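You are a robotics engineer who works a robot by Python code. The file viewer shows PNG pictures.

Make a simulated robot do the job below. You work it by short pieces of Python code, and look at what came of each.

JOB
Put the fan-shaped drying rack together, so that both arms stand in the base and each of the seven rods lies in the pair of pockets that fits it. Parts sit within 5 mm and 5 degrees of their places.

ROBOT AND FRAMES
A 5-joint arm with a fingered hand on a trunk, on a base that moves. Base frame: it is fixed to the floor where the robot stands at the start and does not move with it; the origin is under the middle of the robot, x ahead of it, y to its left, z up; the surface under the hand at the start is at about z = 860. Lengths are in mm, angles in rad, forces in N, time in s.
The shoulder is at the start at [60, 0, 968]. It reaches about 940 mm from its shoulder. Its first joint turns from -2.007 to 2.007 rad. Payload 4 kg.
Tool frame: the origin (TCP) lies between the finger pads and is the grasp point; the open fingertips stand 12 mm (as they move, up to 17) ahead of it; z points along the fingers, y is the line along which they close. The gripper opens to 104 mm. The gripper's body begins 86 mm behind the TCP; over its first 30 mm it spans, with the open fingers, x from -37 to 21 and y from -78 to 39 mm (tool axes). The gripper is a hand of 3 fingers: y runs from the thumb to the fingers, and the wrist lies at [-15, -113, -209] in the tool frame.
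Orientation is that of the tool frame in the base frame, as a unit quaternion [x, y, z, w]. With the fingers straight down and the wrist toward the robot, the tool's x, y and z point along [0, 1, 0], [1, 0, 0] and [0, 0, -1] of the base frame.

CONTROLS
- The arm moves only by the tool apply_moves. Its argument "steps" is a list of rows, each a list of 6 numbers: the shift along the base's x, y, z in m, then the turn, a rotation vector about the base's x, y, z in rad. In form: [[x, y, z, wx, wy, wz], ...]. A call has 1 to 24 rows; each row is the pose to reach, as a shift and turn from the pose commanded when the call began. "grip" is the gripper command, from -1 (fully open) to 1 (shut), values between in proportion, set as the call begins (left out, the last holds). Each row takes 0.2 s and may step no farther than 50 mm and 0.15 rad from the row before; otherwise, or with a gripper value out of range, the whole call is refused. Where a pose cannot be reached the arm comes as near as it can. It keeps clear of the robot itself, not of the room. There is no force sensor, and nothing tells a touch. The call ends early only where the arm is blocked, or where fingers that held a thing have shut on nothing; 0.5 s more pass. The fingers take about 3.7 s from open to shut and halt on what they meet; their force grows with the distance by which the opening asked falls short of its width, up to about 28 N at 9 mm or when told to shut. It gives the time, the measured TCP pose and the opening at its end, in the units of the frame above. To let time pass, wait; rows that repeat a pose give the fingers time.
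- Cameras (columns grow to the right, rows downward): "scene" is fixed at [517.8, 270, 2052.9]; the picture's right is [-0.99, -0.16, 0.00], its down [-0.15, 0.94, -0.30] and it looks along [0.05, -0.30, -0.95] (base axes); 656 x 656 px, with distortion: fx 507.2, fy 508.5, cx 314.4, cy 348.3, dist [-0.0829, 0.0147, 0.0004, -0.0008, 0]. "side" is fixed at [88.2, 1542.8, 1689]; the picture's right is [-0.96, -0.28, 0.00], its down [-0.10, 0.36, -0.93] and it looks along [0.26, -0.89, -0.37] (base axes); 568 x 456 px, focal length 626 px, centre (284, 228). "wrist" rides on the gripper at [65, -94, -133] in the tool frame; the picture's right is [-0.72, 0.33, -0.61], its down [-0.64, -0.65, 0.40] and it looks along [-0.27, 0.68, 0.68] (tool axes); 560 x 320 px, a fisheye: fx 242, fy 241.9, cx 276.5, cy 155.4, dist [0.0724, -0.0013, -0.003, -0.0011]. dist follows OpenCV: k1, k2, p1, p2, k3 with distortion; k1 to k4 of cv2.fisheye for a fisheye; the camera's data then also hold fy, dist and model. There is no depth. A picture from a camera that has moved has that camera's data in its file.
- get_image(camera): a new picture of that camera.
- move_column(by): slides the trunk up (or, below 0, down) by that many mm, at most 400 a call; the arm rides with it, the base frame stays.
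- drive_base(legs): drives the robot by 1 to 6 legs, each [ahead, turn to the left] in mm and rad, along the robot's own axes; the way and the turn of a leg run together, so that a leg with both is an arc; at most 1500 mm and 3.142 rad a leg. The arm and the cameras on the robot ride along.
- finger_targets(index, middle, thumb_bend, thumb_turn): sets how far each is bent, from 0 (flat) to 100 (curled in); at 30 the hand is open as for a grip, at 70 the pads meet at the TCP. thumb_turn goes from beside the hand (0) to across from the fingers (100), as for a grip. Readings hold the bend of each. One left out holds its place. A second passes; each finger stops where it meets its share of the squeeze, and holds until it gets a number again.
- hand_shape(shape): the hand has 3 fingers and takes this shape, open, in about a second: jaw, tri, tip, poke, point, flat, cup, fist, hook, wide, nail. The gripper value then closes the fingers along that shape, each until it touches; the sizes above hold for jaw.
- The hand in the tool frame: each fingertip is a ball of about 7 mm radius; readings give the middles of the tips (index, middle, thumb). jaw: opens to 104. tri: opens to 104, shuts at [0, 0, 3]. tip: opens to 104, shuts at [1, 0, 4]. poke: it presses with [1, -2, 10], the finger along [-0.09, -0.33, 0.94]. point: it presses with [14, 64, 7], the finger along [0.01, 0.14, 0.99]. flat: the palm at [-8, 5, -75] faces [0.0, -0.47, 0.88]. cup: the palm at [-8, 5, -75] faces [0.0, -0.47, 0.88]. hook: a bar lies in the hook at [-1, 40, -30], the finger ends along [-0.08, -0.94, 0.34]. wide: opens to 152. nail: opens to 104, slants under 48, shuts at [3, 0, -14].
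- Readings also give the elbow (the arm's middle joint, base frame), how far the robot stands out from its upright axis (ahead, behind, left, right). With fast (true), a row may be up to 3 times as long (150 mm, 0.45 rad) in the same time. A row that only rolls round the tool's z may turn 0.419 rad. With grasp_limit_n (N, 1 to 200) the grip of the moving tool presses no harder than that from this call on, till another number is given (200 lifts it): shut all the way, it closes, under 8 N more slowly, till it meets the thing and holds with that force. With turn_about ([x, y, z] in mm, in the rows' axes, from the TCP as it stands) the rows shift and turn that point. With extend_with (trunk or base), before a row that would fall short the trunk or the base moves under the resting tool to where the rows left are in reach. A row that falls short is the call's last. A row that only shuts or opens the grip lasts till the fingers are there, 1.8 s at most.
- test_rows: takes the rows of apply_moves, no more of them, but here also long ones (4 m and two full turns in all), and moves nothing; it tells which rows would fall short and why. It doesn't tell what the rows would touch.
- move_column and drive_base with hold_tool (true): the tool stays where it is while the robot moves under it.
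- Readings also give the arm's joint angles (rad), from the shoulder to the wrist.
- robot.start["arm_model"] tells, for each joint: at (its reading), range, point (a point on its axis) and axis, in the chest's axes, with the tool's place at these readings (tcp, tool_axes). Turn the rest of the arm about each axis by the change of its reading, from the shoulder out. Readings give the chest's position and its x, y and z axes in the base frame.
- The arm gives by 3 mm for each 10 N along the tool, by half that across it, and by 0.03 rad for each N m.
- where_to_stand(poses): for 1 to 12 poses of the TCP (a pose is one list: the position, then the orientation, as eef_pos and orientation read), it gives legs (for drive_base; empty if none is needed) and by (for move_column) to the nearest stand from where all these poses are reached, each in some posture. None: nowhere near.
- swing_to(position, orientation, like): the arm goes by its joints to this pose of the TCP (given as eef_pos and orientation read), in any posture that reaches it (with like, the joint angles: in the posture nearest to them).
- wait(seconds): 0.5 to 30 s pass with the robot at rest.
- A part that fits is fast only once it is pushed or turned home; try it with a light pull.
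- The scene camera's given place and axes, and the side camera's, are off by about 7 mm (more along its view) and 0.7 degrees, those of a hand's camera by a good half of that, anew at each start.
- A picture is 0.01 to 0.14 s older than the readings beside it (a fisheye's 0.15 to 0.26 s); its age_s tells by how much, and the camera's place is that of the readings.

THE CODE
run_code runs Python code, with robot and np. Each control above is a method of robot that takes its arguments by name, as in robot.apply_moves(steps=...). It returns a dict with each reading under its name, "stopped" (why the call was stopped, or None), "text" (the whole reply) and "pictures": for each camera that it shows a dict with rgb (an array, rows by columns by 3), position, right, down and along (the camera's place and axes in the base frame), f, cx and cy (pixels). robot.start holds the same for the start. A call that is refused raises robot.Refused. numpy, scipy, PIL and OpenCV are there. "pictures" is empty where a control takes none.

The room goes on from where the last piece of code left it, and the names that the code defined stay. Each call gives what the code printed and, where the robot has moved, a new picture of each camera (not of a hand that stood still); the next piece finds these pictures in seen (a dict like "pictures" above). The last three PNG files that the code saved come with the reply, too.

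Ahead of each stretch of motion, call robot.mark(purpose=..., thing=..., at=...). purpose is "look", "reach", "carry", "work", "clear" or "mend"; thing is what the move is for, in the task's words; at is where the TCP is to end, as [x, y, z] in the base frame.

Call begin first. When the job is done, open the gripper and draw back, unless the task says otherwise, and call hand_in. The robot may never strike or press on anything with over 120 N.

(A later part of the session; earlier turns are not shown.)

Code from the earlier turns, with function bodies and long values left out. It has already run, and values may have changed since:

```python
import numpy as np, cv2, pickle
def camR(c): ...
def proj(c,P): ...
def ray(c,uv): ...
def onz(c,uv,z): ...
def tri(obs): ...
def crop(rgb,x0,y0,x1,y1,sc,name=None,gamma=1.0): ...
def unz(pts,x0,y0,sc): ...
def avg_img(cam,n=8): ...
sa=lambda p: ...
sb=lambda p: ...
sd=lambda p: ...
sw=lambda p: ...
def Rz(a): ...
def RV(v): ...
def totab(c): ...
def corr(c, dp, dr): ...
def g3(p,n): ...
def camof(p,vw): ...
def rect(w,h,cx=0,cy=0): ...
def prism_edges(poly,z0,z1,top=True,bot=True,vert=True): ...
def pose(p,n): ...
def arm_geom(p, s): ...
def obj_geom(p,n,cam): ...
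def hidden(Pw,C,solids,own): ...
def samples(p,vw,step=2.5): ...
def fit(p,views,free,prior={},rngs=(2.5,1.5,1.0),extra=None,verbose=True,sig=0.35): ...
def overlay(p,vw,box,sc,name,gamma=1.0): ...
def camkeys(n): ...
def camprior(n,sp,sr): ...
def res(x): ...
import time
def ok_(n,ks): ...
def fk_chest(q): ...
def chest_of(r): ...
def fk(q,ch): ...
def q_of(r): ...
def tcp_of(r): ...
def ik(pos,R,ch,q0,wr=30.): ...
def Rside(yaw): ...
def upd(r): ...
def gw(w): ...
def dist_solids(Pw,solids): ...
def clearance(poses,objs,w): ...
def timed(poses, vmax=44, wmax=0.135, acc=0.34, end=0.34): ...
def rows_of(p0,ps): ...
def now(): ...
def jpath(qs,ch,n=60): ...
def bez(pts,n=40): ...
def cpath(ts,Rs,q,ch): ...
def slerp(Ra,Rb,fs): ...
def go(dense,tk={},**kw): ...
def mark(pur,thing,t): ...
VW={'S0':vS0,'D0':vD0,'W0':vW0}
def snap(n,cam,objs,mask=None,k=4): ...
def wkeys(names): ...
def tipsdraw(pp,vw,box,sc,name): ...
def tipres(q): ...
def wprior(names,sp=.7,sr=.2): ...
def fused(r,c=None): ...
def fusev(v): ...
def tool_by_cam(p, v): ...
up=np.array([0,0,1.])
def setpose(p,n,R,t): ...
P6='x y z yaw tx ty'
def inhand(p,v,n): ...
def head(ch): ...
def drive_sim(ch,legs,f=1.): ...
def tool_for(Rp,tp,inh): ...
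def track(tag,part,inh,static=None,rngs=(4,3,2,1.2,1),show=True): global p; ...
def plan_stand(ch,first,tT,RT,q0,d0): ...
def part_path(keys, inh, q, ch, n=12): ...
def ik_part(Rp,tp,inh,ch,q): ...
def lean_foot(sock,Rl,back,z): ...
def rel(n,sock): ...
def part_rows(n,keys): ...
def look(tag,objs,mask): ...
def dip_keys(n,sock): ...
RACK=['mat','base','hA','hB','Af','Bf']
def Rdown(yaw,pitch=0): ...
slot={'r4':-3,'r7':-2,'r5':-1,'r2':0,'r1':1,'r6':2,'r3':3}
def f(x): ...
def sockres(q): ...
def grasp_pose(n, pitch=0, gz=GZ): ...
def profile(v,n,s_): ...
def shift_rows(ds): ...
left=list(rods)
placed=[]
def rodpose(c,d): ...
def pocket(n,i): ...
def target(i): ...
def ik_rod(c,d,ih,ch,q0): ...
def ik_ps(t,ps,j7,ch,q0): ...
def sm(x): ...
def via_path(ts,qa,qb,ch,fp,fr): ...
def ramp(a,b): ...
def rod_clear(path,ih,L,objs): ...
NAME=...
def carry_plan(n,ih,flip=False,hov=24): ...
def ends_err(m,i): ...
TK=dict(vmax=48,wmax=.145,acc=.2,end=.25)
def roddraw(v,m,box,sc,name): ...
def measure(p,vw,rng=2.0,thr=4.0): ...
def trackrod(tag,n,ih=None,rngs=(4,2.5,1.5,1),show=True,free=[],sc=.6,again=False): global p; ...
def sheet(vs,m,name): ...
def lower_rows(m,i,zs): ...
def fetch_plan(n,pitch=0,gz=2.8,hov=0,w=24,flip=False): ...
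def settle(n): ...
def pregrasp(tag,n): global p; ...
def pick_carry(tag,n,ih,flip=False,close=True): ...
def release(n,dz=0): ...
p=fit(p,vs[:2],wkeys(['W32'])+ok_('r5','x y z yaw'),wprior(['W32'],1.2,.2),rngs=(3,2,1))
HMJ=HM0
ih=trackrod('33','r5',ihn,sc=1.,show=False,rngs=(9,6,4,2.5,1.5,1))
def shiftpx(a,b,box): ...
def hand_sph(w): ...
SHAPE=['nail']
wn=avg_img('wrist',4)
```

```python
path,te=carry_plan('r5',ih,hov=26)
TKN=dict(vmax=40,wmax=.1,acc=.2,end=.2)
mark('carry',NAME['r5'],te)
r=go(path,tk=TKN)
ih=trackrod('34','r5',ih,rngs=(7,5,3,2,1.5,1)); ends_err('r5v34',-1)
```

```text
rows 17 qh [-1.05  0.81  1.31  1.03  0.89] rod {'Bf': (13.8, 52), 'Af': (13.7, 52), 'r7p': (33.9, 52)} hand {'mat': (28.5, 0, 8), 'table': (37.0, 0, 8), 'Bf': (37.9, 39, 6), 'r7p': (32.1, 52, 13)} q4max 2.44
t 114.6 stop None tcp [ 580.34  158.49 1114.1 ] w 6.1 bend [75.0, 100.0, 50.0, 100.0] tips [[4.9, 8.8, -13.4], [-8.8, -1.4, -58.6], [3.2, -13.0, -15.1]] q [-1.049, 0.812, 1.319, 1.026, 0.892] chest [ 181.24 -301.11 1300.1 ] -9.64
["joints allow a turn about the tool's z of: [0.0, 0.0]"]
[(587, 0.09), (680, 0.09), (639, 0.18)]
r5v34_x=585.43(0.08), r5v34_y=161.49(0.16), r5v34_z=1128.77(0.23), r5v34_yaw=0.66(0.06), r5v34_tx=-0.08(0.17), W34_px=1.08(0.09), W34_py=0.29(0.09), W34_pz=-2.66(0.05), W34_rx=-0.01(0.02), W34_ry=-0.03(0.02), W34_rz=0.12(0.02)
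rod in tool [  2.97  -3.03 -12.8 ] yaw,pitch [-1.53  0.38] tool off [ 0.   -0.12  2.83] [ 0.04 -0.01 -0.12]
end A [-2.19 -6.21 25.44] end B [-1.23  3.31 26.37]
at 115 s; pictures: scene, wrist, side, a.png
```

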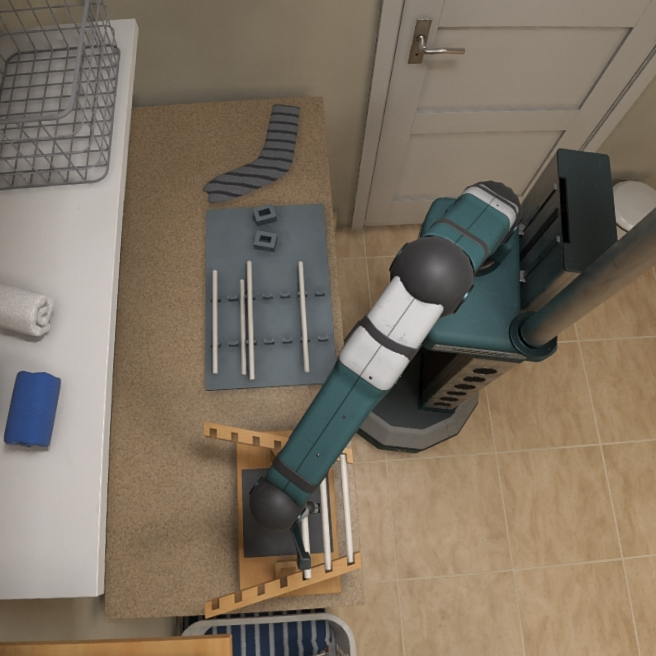

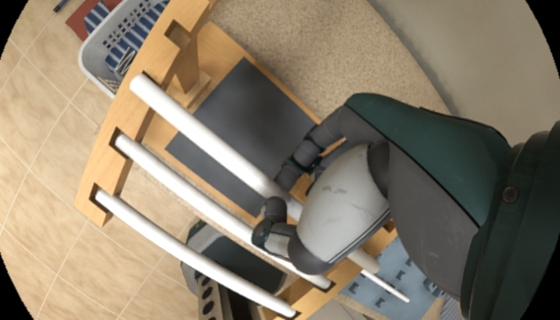

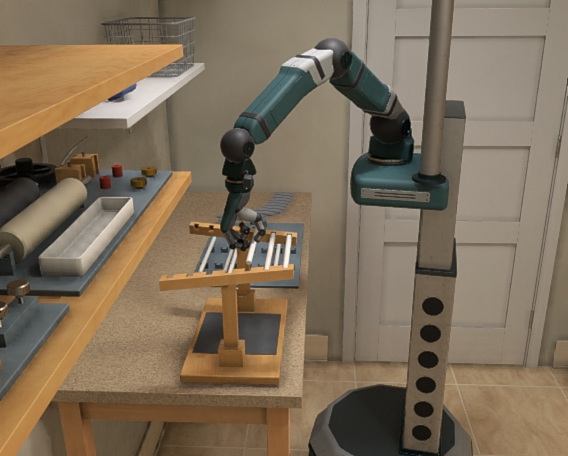

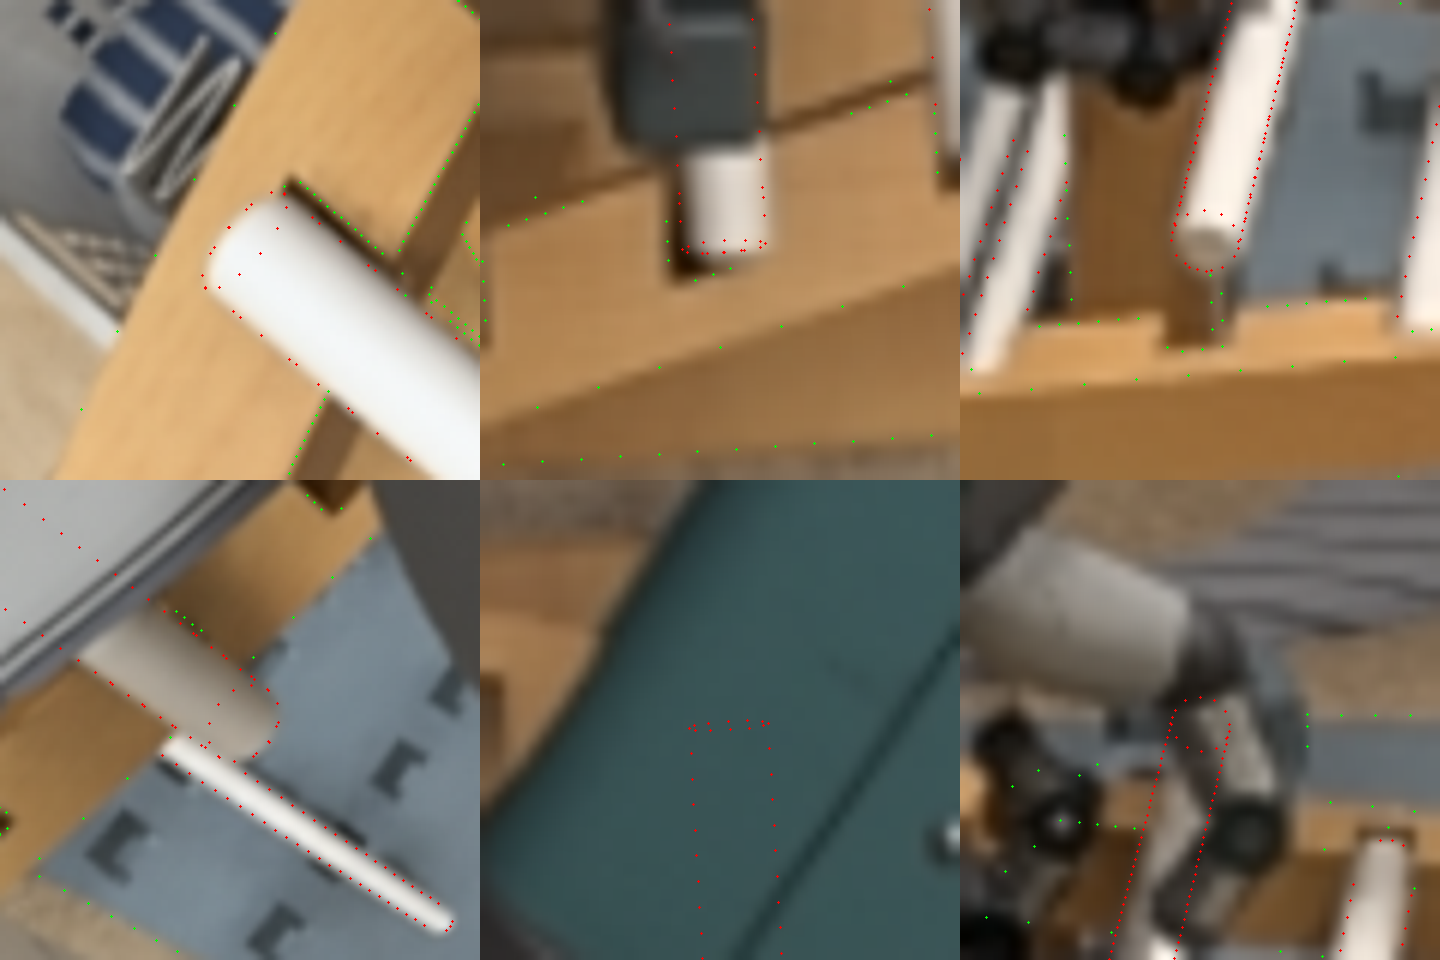

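```python
p['r5v34_y']+=.4
r=upd(robot.apply_moves(steps=lower_rows('r5v34',-1,(20,12,6.5,3,.3))))
ih=trackrod('35','r5',ih); ends_err('r5v35',-1)
```

```text
q [-1.05  0.86  1.32  0.98  0.89]
t 115.8 stop None tcp [ 583.14  159.09 1091.2 ] w 6.1 bend [75.0, 100.0, 50.0, 100.0] tips [[3.5, 8.4, -14.1], [-8.8, -1.4, -58.6], [3.2, -13.0, -15.1]] q [-1.045, 0.846, 1.33, 0.969, 0.89] chest [ 181.07 -301.38 1300.2 ] -9.64
["joints allow a turn about the tool's z of: [0.0, 0.0]"]
[(646, 0.1), (693, 0.1), (622, 0.18)]
r5v35_x=587.30(0.07), r5v35_y=163.65(0.34), r5v35_z=1104.21(0.34), r5v35_yaw=0.52(0.05), r5v35_tx=-0.37(0.33), W35_px=-1.92(0.07), W35_py=-0.34(0.07), W35_pz=-1.33(0.04), W35_rx=-0.03(0.02), W35_ry=0.01(0.02), W35_rz=0.06(0.01)
rod in tool [  2.67  -3.37 -13.28] yaw,pitch [-0.93  1.  ] tool off [-1.17  1.92  0.72] [-0.02 -0.   -0.07]
end A [-0.01 -4.08  0.32] end B [0.37 5.45 2.39]
at 116 s; pictures: scene, wrist, side, a.png
```

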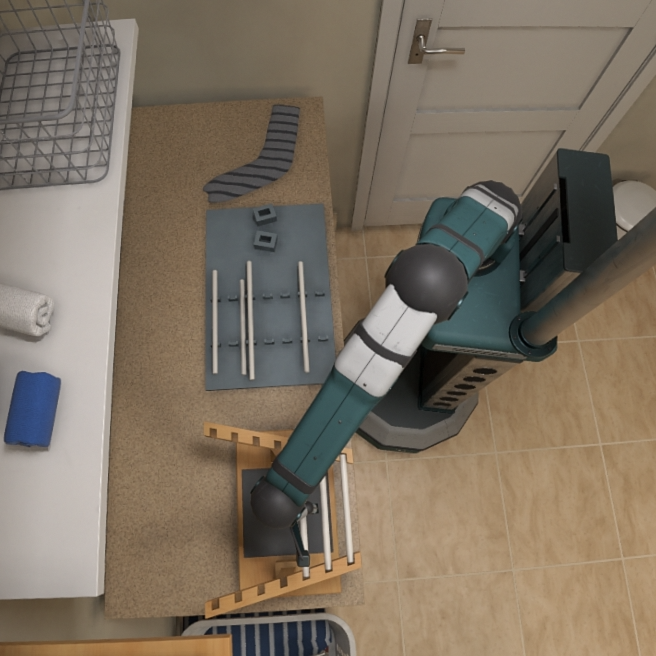

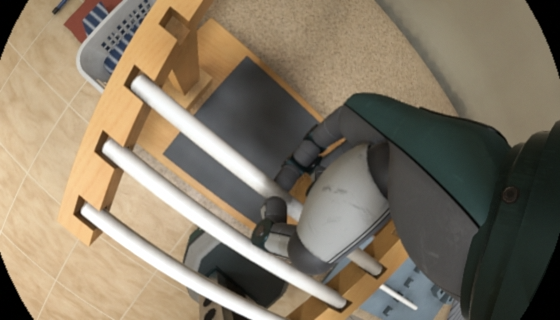

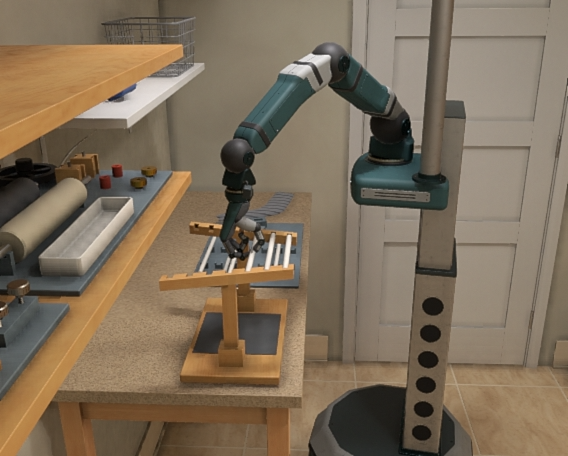

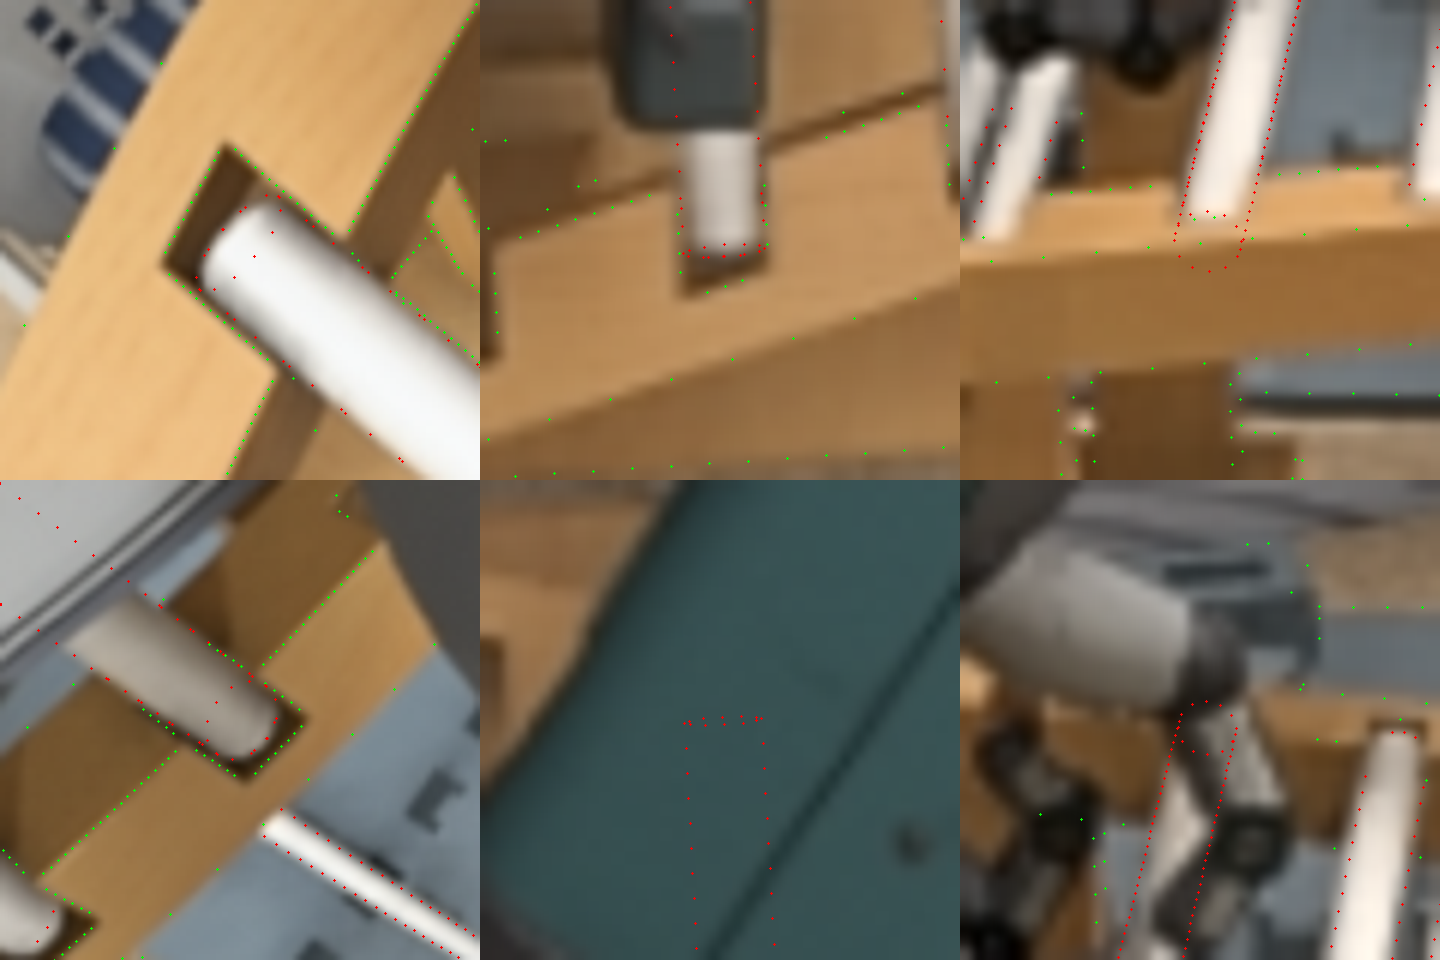

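```python
q,ch=now(); mark('clear',NAME['r5'],fk(q,ch)[0])
r=upd(robot.hand_shape(shape='jaw')); SHAPE[0]='jaw'; HM0=HMJ; settle('r5')
def fetch_plan(n,pitch=0,gz=2.8,hov=0,w=24,flip=False,lift=45,w0=None,dv=0):
    q,ch=now(); t0,R0=fk(q,ch)[:2]; tg,Rg=grasp_pose(n,pitch,gz); tg=tg+[0,dv,0]; th=tg+hov*up
    qg,e,er=ik(th,Rg,ch,[-.17,1,2.2,-.7,0]); print('grasp',tg,qg,e,er)
    a=t0-14*R0[:,2]; ts=np.r_[bez([t0,a],4)[:-1],bez([a,a-25*R0[:,2]+[0,-10,lift],[max(t0[0],580),t0[1]-300,1230],[th[0]+max(0,600-th[0])*.5,th[1],1100],th-15*Rg[:,2]],50),bez([th-15*Rg[:,2],th],4)[1:]]
    path,Q=via_path(ts,q,qg,ch,ramp(.25,.93),ramp(.06,.9) if flip else ramp(.06,.8))
    print('rows',len(timed(path,**TK)),clearance(path[30:],RACK+placed+left,w),'start',clearance(path[:30],['Af','Bf']+placed,w0 or w),'q4max',Q[:,2].max().round(2))
    return path,tg
path,tg=fetch_plan('r3',pitch=-8,gz=2.0,w=19,w0=104,lift=110)
```

```text
t 116.7 stop None tcp [ 583.19  159.29 1089.2 ] w 94.0 bend [33.0, 37.0, 34.0, 97.0] tips [[5.2, 53.8, 3.9], [-11.1, 50.9, 4.6], [1.0, -56.2, 3.0]] q [-1.045, 0.848, 1.332, 0.967, 0.89] chest [ 180.58 -300.86 1300.4 ] -9.65
grasp [ 699.79 -292.44  891.64] [-0.18  1.04  2.19 -0.87  0.  ] [-0.  0. -0.] [-0.01 -0.   -0.01]
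rows 18 {'r3': (3.8, 25, 13), 'mat': (9.6, 25, 13), 'r2': (1.3, 25, 8), 'table': (18.1, 25, 13), 'r1': (47.4, 25, 7)} start {'r4p': (18.2, 0, 13), 'r7p': (10.3, 0, 13), 'r5p': (30.6, 0, 5), 'Bf': (28.2, 16, 9)} q4max 2.36
at 117 s; pictures: scene, wrist, side
```

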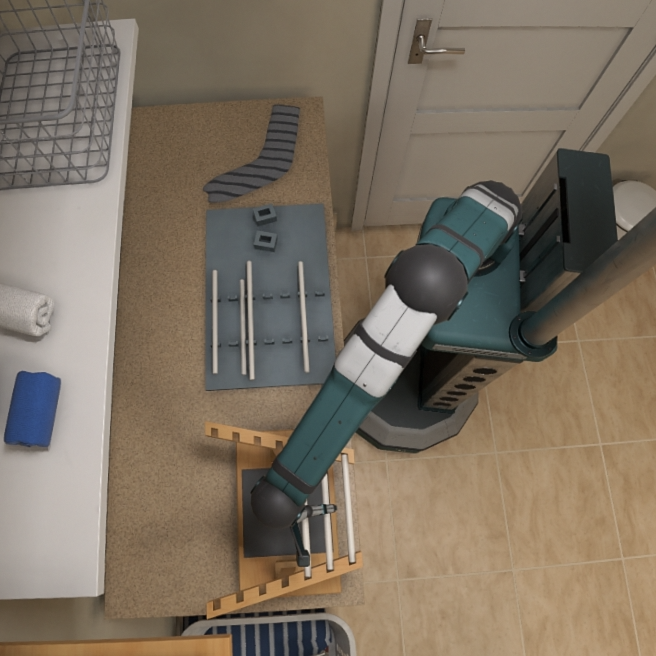

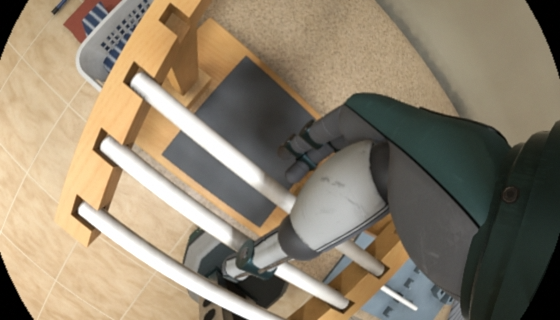

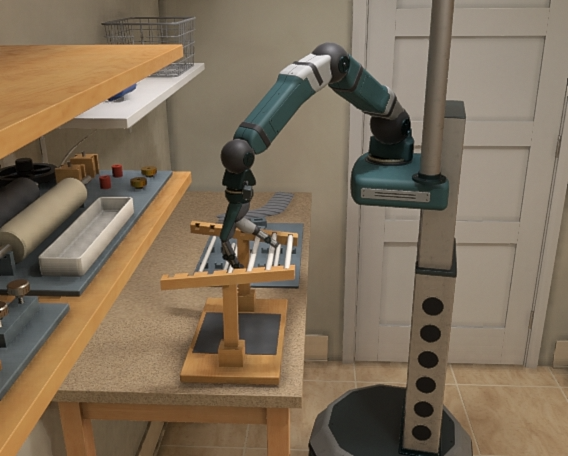

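```python
HM104=[[(277,140),(350,85),(430,100),(520,140),(560,115),(560,320),(455,320),(405,250),(388,222),(350,250),(300,268),(232,302),(215,290),(218,268),(245,240),(278,222),(295,195),(280,180)]]
time.sleep(1)
vs=look('36',RACK+left+placed,HM104)
RK=ok_('Af',P6)+ok_('Bf',P6)+ok_('base','x y yaw')
print({k:round(p[k],2) for k in RK})
for v in vs: v['skip']=['mat']+placed
p1=fit(p,vs,RK+wkeys(['W36']),wprior(['W36'],1.5,.25),rngs=(3,2,1.5,1),extra=sockres)
overlay(p1,vs[0],(0,0,460,320),3,'a.png'); overlay(p1,vs[2],(150,190,310,400),5,'b.png');
```

```text
{'Af_x': np.float64(626.73), 'Af_y': np.float64(288.59), 'Af_z': np.float64(887.57), 'Af_yaw': np.float64(0.06), 'Af_tx': np.float64(0.09), 'Af_ty': np.float64(-0.12), 'Bf_x': np.float64(628.69), 'Bf_y': np.float64(38.77), 'Bf_z': np.float64(886.96), 'Bf_yaw': np.float64(0.53), 'Bf_tx': np.float64(0.19), 'Bf_ty': np.float64(-0.16), 'base_x': np.float64(627.63), 'base_y': np.float64(163.67), 'base_yaw': np.float64(0.46)}
[(562, 0.09), (607, 0.07), (538, 0.17)]
Af_x=627.12(0.11), Af_y=288.49(0.17), Af_z=887.68(0.09), Af_yaw=0.36(0.03), Af_tx=0.09(0.05), Af_ty=-0.89(0.04), Bf_x=629.24(0.19), Bf_y=38.57(0.19), Bf_z=887.28(0.17), Bf_yaw=0.62(0.09), Bf_tx=0.11(0.06), Bf_ty=-0.92(0.06), base_x=627.80(0.08), base_y=163.52(0.10), base_yaw=0.48(0.03), W36_px=-0.73(0.13), W36_py=-0.73(0.15), W36_pz=-0.87(0.10), W36_rx=-0.01(0.03), W36_ry=-0.04(0.03), W36_rz=0.04(0.02)
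at 117 s; pictures: a.png, b.png
```

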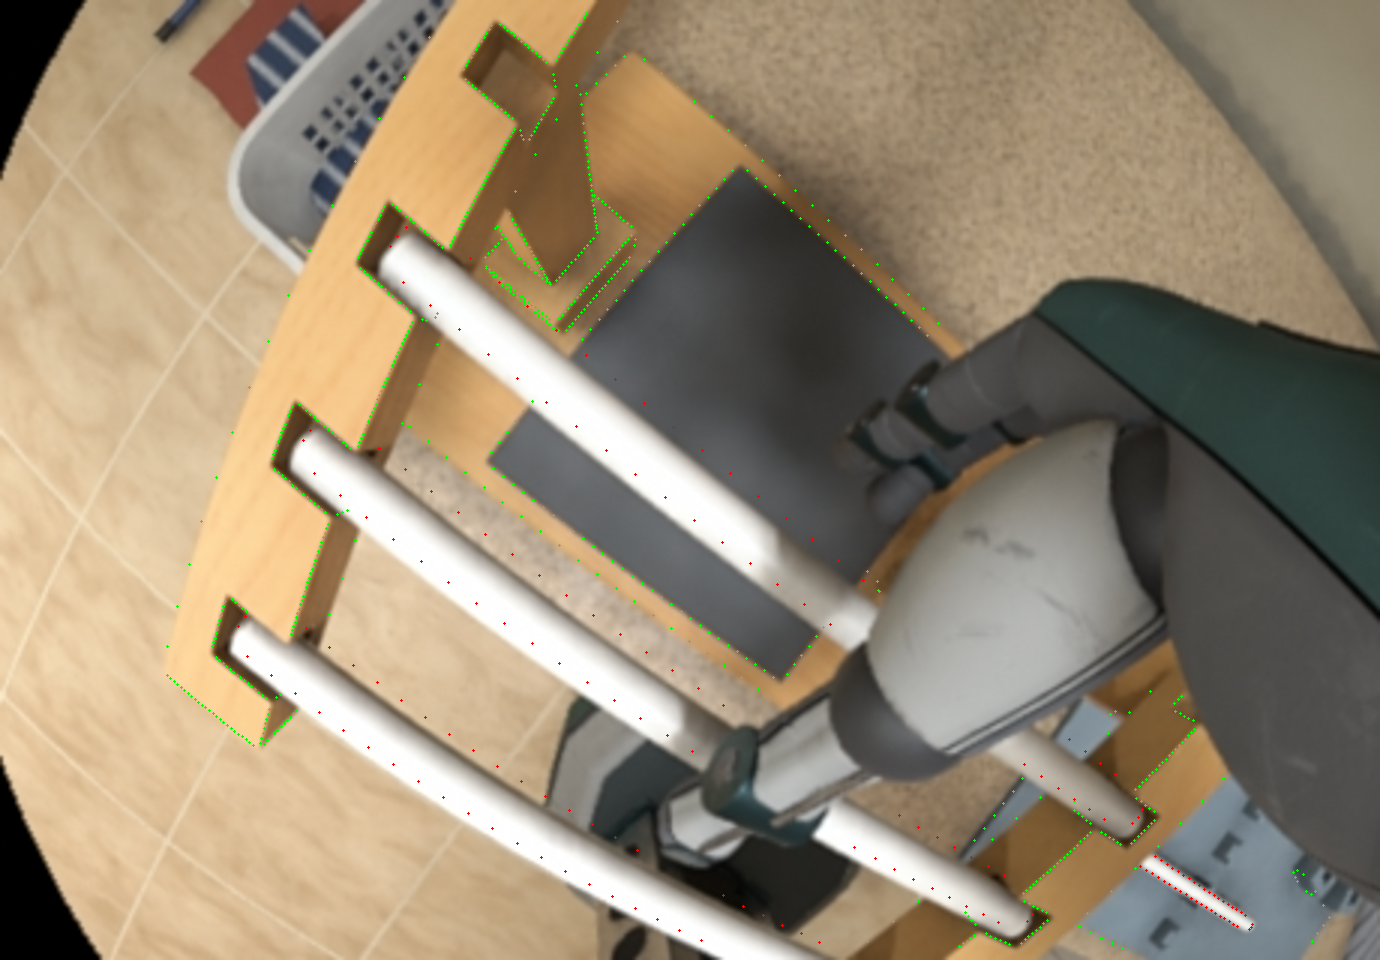

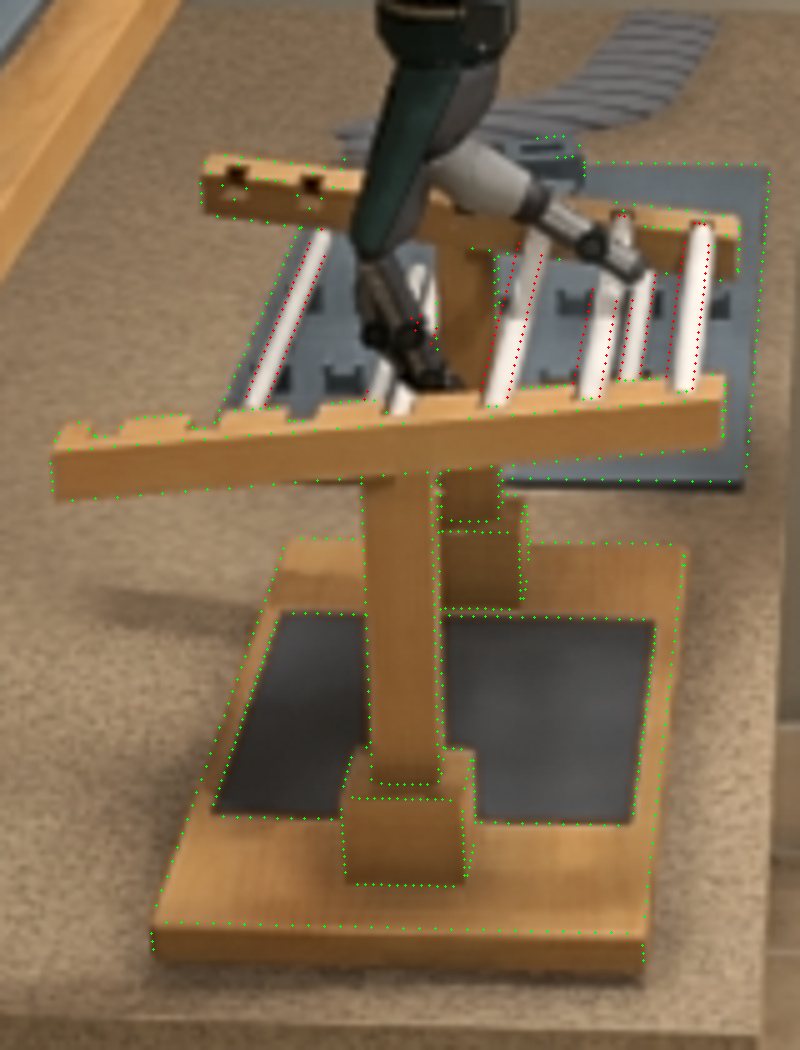

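```python
p=p1
def resettle():
    for m in placed: setpose(p,m,*rodpose(*target(slot[m[:2]])))
resettle()
def look(tag,objs,mask):
    vs=[]
    for a,c in(('W','wrist'),('S','scene'),('D','side')):
        v=snap(a+tag,c,objs,mask if c=='wrist' else None); v['skip']=['mat']+list(placed); vs.append(v)
    fusev(vs[0]); return vs
RK2=ok_('Af',P6)+ok_('Bf',P6)
path,tg=fetch_plan('r3',pitch=-8,gz=2.0,w=19,w0=104,lift=110)
mark('reach',NAME['r3'],tg)
r=go(path,tk=dict(TK,end=.2),grip=gw(19),grasp_limit_n=14)
ih=pregrasp('37','r3')
```

```text
grasp [ 699.79 -292.44  891.64] [-0.18  1.04  2.19 -0.87  0.  ] [-0.  0. -0.] [-0.01 -0.   -0.01]
rows 18 {'r3': (3.8, 25, 13), 'mat': (9.6, 25, 13), 'r2': (1.3, 25, 8), 'table': (18.1, 25, 13), 'r1': (47.4, 25, 7)} start {'r4p': (20.9, 0, 13), 'r7p': (10.1, 0, 13), 'r5p': (32.9, 0, 5), 'Bf': (27.6, 16, 9)} q4max 2.36
t 121.4 stop None tcp [ 699.29 -291.67  893.  ] w 18.9 bend [63.0, 63.0, 63.0, 100.0] tips [[6.2, 17.0, 3.8], [-11.6, 16.6, 4.8], [-0.2, -17.7, 3.0]] q [-0.176, 1.038, 2.192, -0.874, -0.002] chest [ 181.02 -301.16 1300.5 ] -9.64
["joints allow a turn about the tool's z of: [0.0, 0.0]"]
[(91, 0.14)]
W37_px=0.45(0.63), W37_py=0.19(0.38), W37_pz=0.89(0.18), W37_rx=0.08(0.08), W37_ry=-0.10(0.14), W37_rz=0.13(0.04)
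rod in tool [-2.05 -1.17  2.67] [0.05 0.15] tool off [ 0.77 -0.26 -0.45] tool [ 699.36 -292.41  892.26]
at 121 s; pictures: scene, wrist, side, b.png
```

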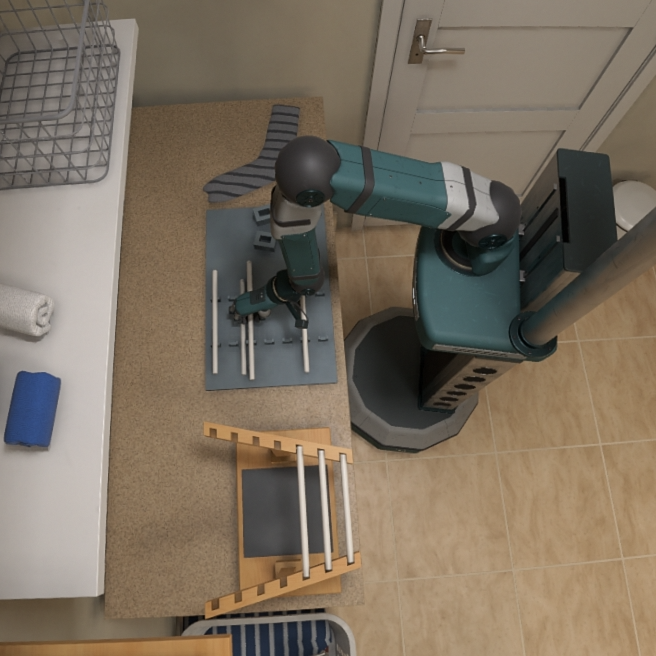

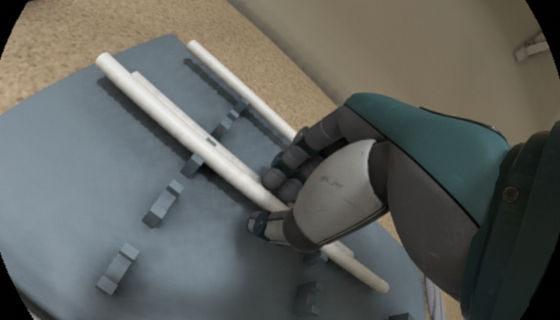

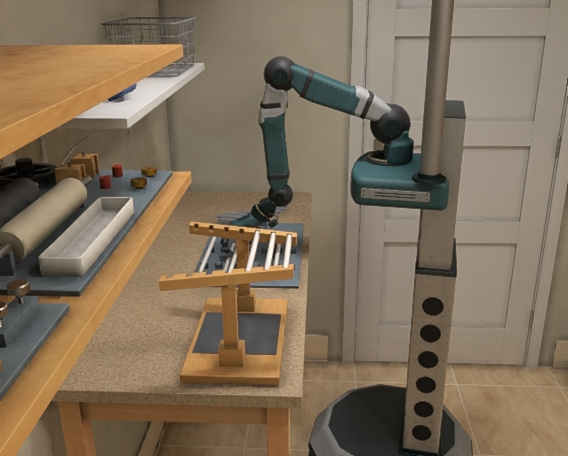

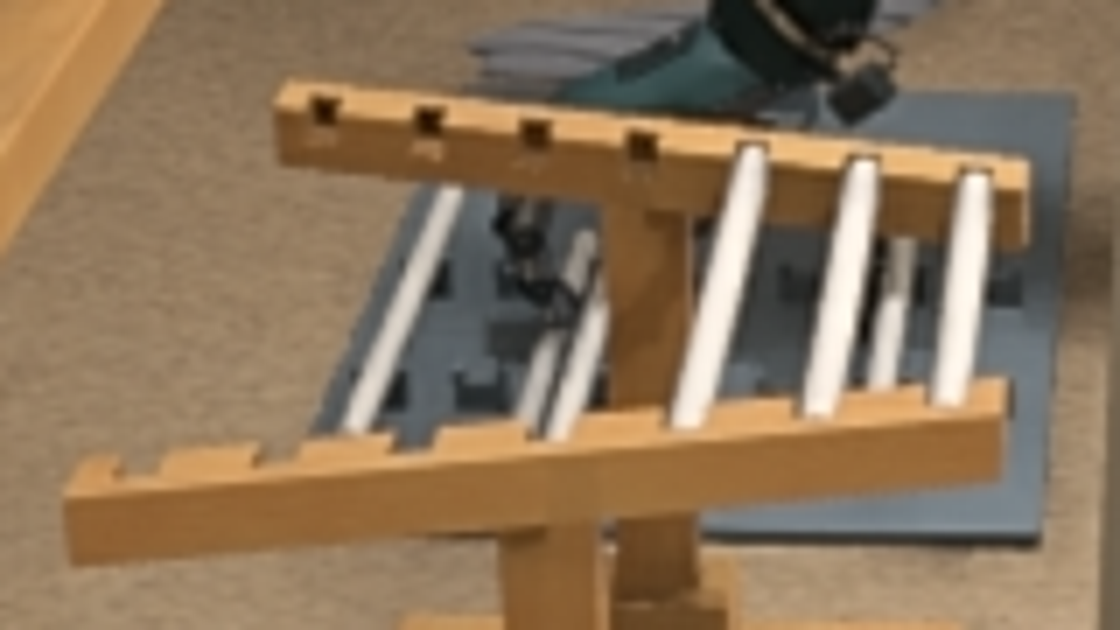

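```python
p=fit(p,[VW['S37'],VW['D37']],RK2,rngs=(3,2,1),extra=sockres); resettle()
r=upd(robot.apply_moves(steps=shift_rows([[.4,0,-1.3]]),grip=1))
r=upd(robot.apply_moves(steps=[[0]*6],grip=1)) if r['width']>9 else r
left.remove('r3'); ih=(ih[0],np.array([ih[1][0],-1.8,0.5]))
path,te=carry_plan('r3',ih,flip=True,hov=28)
ps=timed(path,**TK); print(np.array([np.r_[x[0],np.degrees(np.arcsin((x[1]@ih[0])[2]))] for x in ps]))
```

```text
[(754, 0.1), (566, 0.15)]
Af_x=626.96(0.12), Af_y=288.51(0.16), Af_z=887.58(0.10), Af_yaw=0.44(0.05), Af_tx=0.07(0.05), Af_ty=-0.06(0.04), Bf_x=628.93(0.15), Bf_y=38.61(0.16), Bf_z=886.93(0.18), Bf_yaw=0.55(0.06), Bf_tx=0.12(0.05), Bf_ty=-0.11(0.05)
t 122.1 stop None tcp [ 699.61 -291.13  891.  ] w 5.8 bend [66.0, 66.0, 68.0, 100.0] tips [[6.0, 12.2, 4.9], [-11.1, 11.7, 4.5], [0.5, -11.6, 4.0]] q [-0.178, 1.042, 2.189, -0.878, 0.0] chest [ 180.92 -301.14 1300.5 ] -9.64
["joints allow a turn about the tool's z of: [0.0, 0.0]"]
rows 28 qh [-0.97  1.14  0.65  1.35 -2.34] rod {'r2': (12.7, 0), 'Bf': (15.6, 52), 'Af': (15.6, 52)} hand {'mat': (9.9, 0, 13), 'table': (18.5, 0, 13), 'Bf': (41.6, 34, 9), 'white': (56.4, 34, 0)} q4max 2.27
[[ 699.61 -291.13  900.26   -0.05]
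 [ 699.72 -290.78  918.77   -0.05]
 [ 700.48 -288.06  946.38   -0.64]
 [ 702.24 -281.33  977.83   -3.6 ]
 [ 704.79 -270.76 1007.47   -6.83]
 [ 707.45 -258.79 1031.37   -9.43]
 [ 710.14 -245.81 1051.49  -11.43]
 [ 712.8  -232.06 1068.79  -12.83]
 [ 715.4  -217.65 1083.8   -13.66]
 [ 717.93 -202.74 1097.14  -13.95]
 [ 720.38 -187.29 1108.79  -13.74]
 [ 722.75 -171.4  1119.23  -13.09]
 [ 725.03 -155.03 1128.44  -12.04]
 [ 727.23 -138.17 1136.61  -10.68]
 [ 729.35 -120.84 1143.86   -9.07]
 [ 731.37 -102.87 1150.1    -7.32]
 [ 733.32  -84.33 1155.53   -5.49]
 [ 735.19  -65.03 1160.05   -3.68]
 [ 736.96  -44.9  1163.71   -2.  ]
 [ 738.65  -23.75 1166.42   -0.57]
 [ 740.26   -1.33 1168.14   -0.11]
 [ 741.75   22.59 1168.58   -0.11]
 [ 743.11   48.2  1167.52   -0.11]
 [ 744.3    76.12 1164.39   -0.11]
 [ 745.28  107.36 1158.     -0.11]
 [ 745.79  134.1  1149.     -0.12]
 [ 745.95  153.7  1138.27   -0.12]
 [ 745.97  162.18 1130.43   -0.12]]
at 122 s; pictures: scene, wrist, side
```

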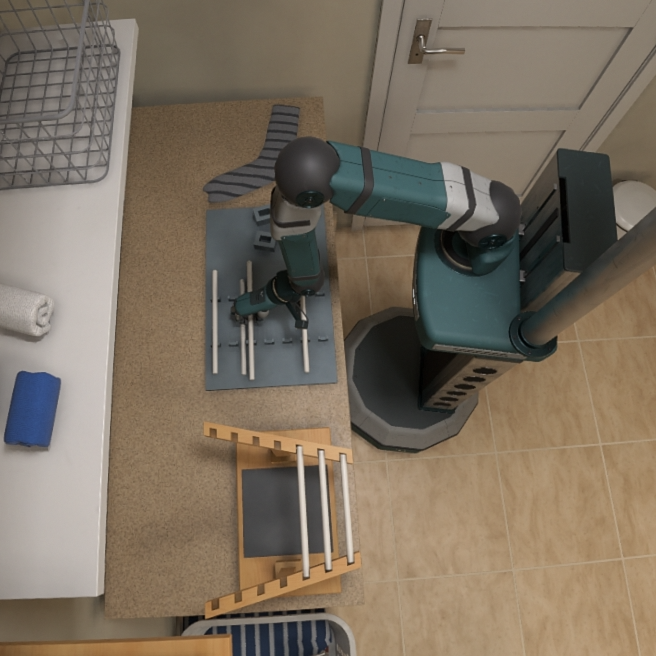

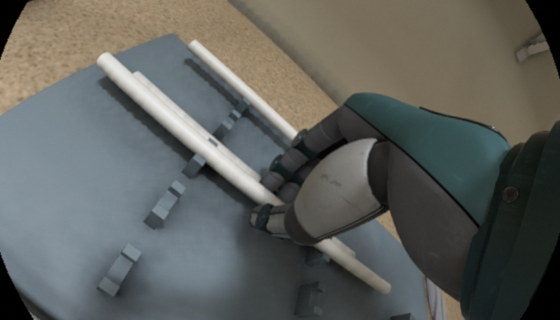

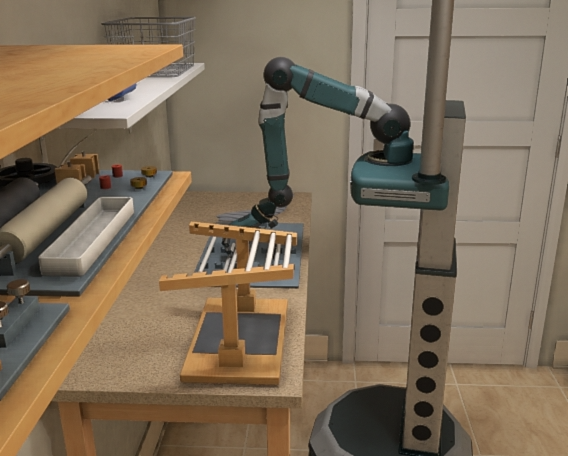

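```python
time.sleep(.5)
TKF=dict(TK,wmax=.182); print(len(timed(path,**TKF)))
mark('carry',NAME['r3'],te)
r=go(path,tk=TKF,fast=True)
ih=trackrod('38','r3',ih,rngs=(8,5,3,2,1.5,1),free=RK2); ends_err('r3v38',3)
```

```text
23
t 127.3 stop None tcp [ 745.34  161.49 1131.6 ] w 7.7 bend [69.0, 67.0, 68.0, 100.0] tips [[6.4, 9.7, 2.7], [-11.3, 11.2, 4.1], [0.1, -9.4, 2.8]] q [-0.974, 1.127, 0.675, 1.335, -2.34] chest [ 181.06 -300.97 1300.5 ] -9.64
["joints allow a turn about the tool's z of: [0.0, 0.0]"]
[(568, 0.09), (554, 0.11), (627, 0.16)]
r3v38_x=743.89(0.12), r3v38_y=166.71(0.32), r3v38_z=1131.14(0.28), r3v38_yaw=-0.09(0.03), r3v38_tx=-1.10(0.17), W38_px=2.04(0.24), W38_py=0.25(0.24), W38_pz=1.16(0.13), W38_rx=0.00(0.04), W38_ry=-0.00(0.04), W38_rz=0.01(0.02), Af_x=626.97(0.11), Af_y=288.53(0.16), Af_z=887.54(0.09), Af_yaw=0.43(0.04), Af_tx=0.08(0.05), Af_ty=-0.06(0.04), Bf_x=628.90(0.14), Bf_y=38.48(0.14), Bf_z=886.92(0.14), Bf_yaw=0.54(0.05), Bf_tx=0.03(0.06), Bf_ty=-0.02(0.05)
rod in tool [-2.75 -0.46 -0.  ] yaw,pitch [-0.52 -1.14] tool off [-1.25  1.92 -0.51] [-0.01  0.   -0.01]
end A [-2.43 -1.87 24.79] end B [-5.48  6.73 31.45]
at 127 s; pictures: scene, wrist, side, a.png
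```

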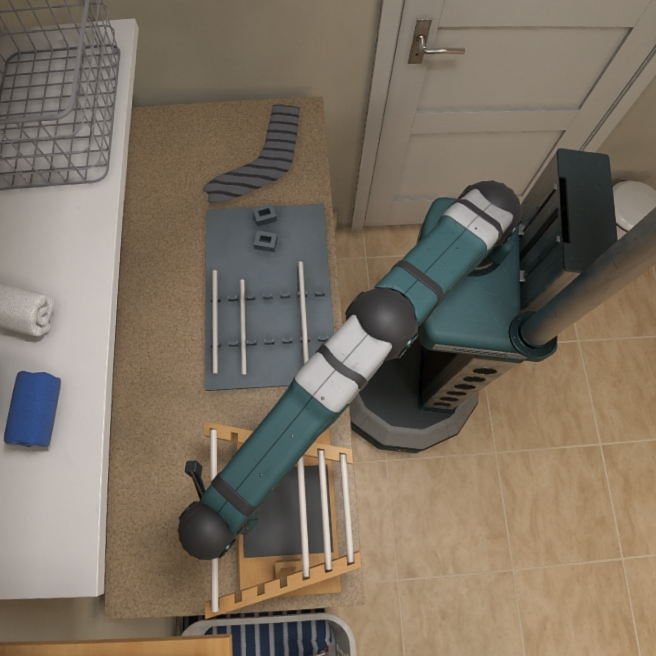

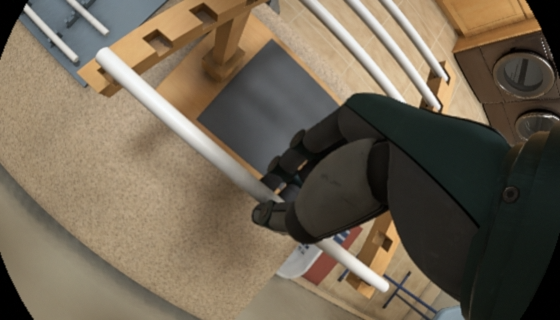

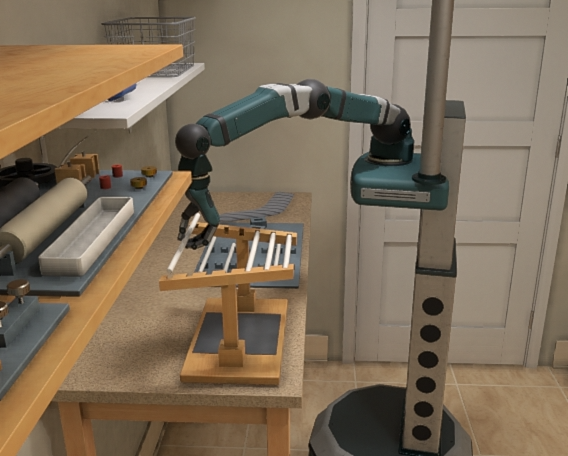

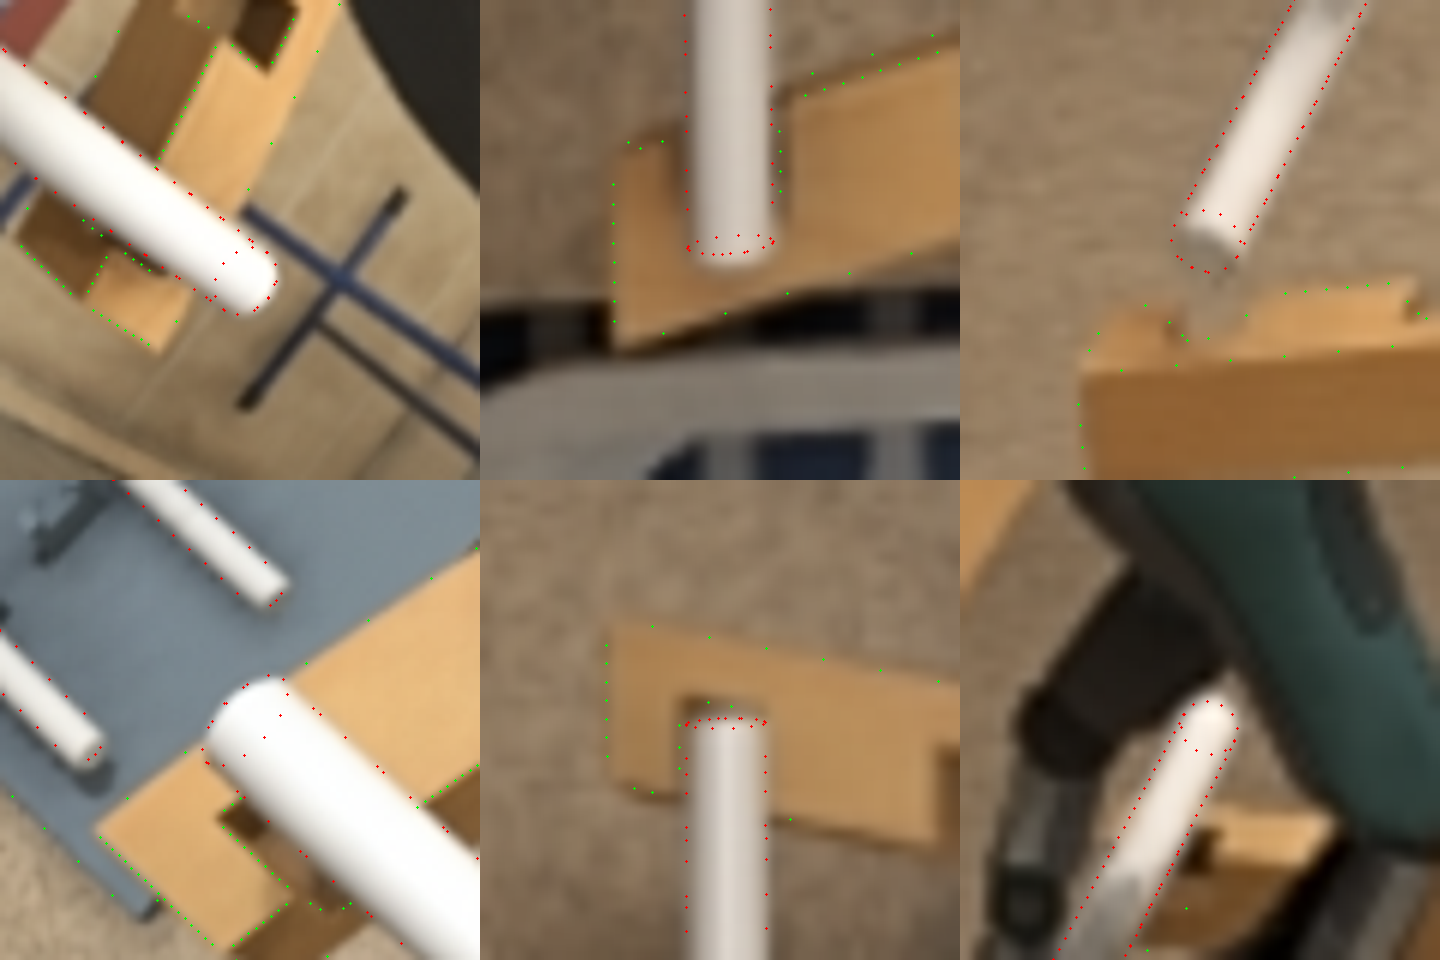

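```python
for n,i in slot.items(): p['L'+n[1]]=249+20*i
ih=trackrod('38','r3',ih,rngs=(2,1.5,1),free=RK2,again=True,show=False); ends_err('r3v38',3)
r=upd(robot.apply_moves(steps=lower_rows('r3v38',3,(23,18,15))))
ih=trackrod('39','r3',ih,free=RK2); ends_err('r3v39',3)
```

```text
[(570, 0.09), (554, 0.12), (613, 0.16)]
r3v38_x=743.90(0.12), r3v38_y=167.36(0.25), r3v38_z=1130.43(0.26), r3v38_yaw=-0.10(0.03), r3v38_tx=-1.23(0.14), W38_px=2.05(0.24), W38_py=0.27(0.24), W38_pz=1.12(0.13), W38_rx=0.00(0.04), W38_ry=-0.01(0.04), W38_rz=0.02(0.02), Af_x=626.98(0.11), Af_y=288.53(0.16), Af_z=887.55(0.09), Af_yaw=0.43(0.04), Af_tx=0.08(0.05), Af_ty=-0.06(0.04), Bf_x=628.91(0.14), Bf_y=38.47(0.14), Bf_z=886.94(0.14), Bf_yaw=0.54(0.05), Bf_tx=0.03(0.06), Bf_ty=-0.02(0.05)
rod in tool [-3.4  -0.01  0.58] yaw,pitch [-0.59 -1.24] tool off [-1.23  1.91 -0.48] [-0.01  0.   -0.01]
end A [-2.4  -0.31 23.72] end B [-5.49  6.47 31.09]
q [-0.96  1.1   0.77  1.24 -2.36]
t 128.2 stop None tcp [ 749.76  159.27 1118.  ] w 7.6 bend [69.0, 67.0, 68.0, 100.0] tips [[6.4, 9.7, 2.7], [-11.3, 11.2, 4.1], [0.1, -9.4, 2.8]] q [-0.965, 1.096, 0.778, 1.229, -2.363] chest [ 181.06 -300.97 1300.5 ] -9.64
["joints allow a turn about the tool's z of: [0.0, 0.0]"]
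[(539, 0.09), (554, 0.11), (606, 0.16)]
r3v39_x=748.84(0.12), r3v39_y=164.22(0.27), r3v39_z=1117.69(0.27), r3v39_yaw=0.66(0.04), r3v39_tx=0.61(0.15), W39_px=2.53(0.24), W39_py=0.33(0.23), W39_pz=-0.29(0.13), W39_rx=-0.11(0.04), W39_ry=-0.05(0.04), W39_rz=0.04(0.02), Af_x=626.96(0.10), Af_y=288.54(0.16), Af_z=887.56(0.09), Af_yaw=0.42(0.04), Af_tx=0.09(0.05), Af_ty=-0.07(0.04), Bf_x=628.87(0.14), Bf_y=38.52(0.14), Bf_z=886.89(0.15), Bf_yaw=0.53(0.05), Bf_tx=0.03(0.06), Bf_ty=-0.06(0.05)
rod in tool [-2.87  0.2   0.73] yaw,pitch [-0.39 -0.99] tool off [-1.03  1.99  1.09] [ 0.03 -0.09 -0.07]
end A [ 0.54 -3.41 15.9 ] end B [ 1.67  3.24 13.36]
at 128 s; pictures: scene, wrist, side, a.png
```

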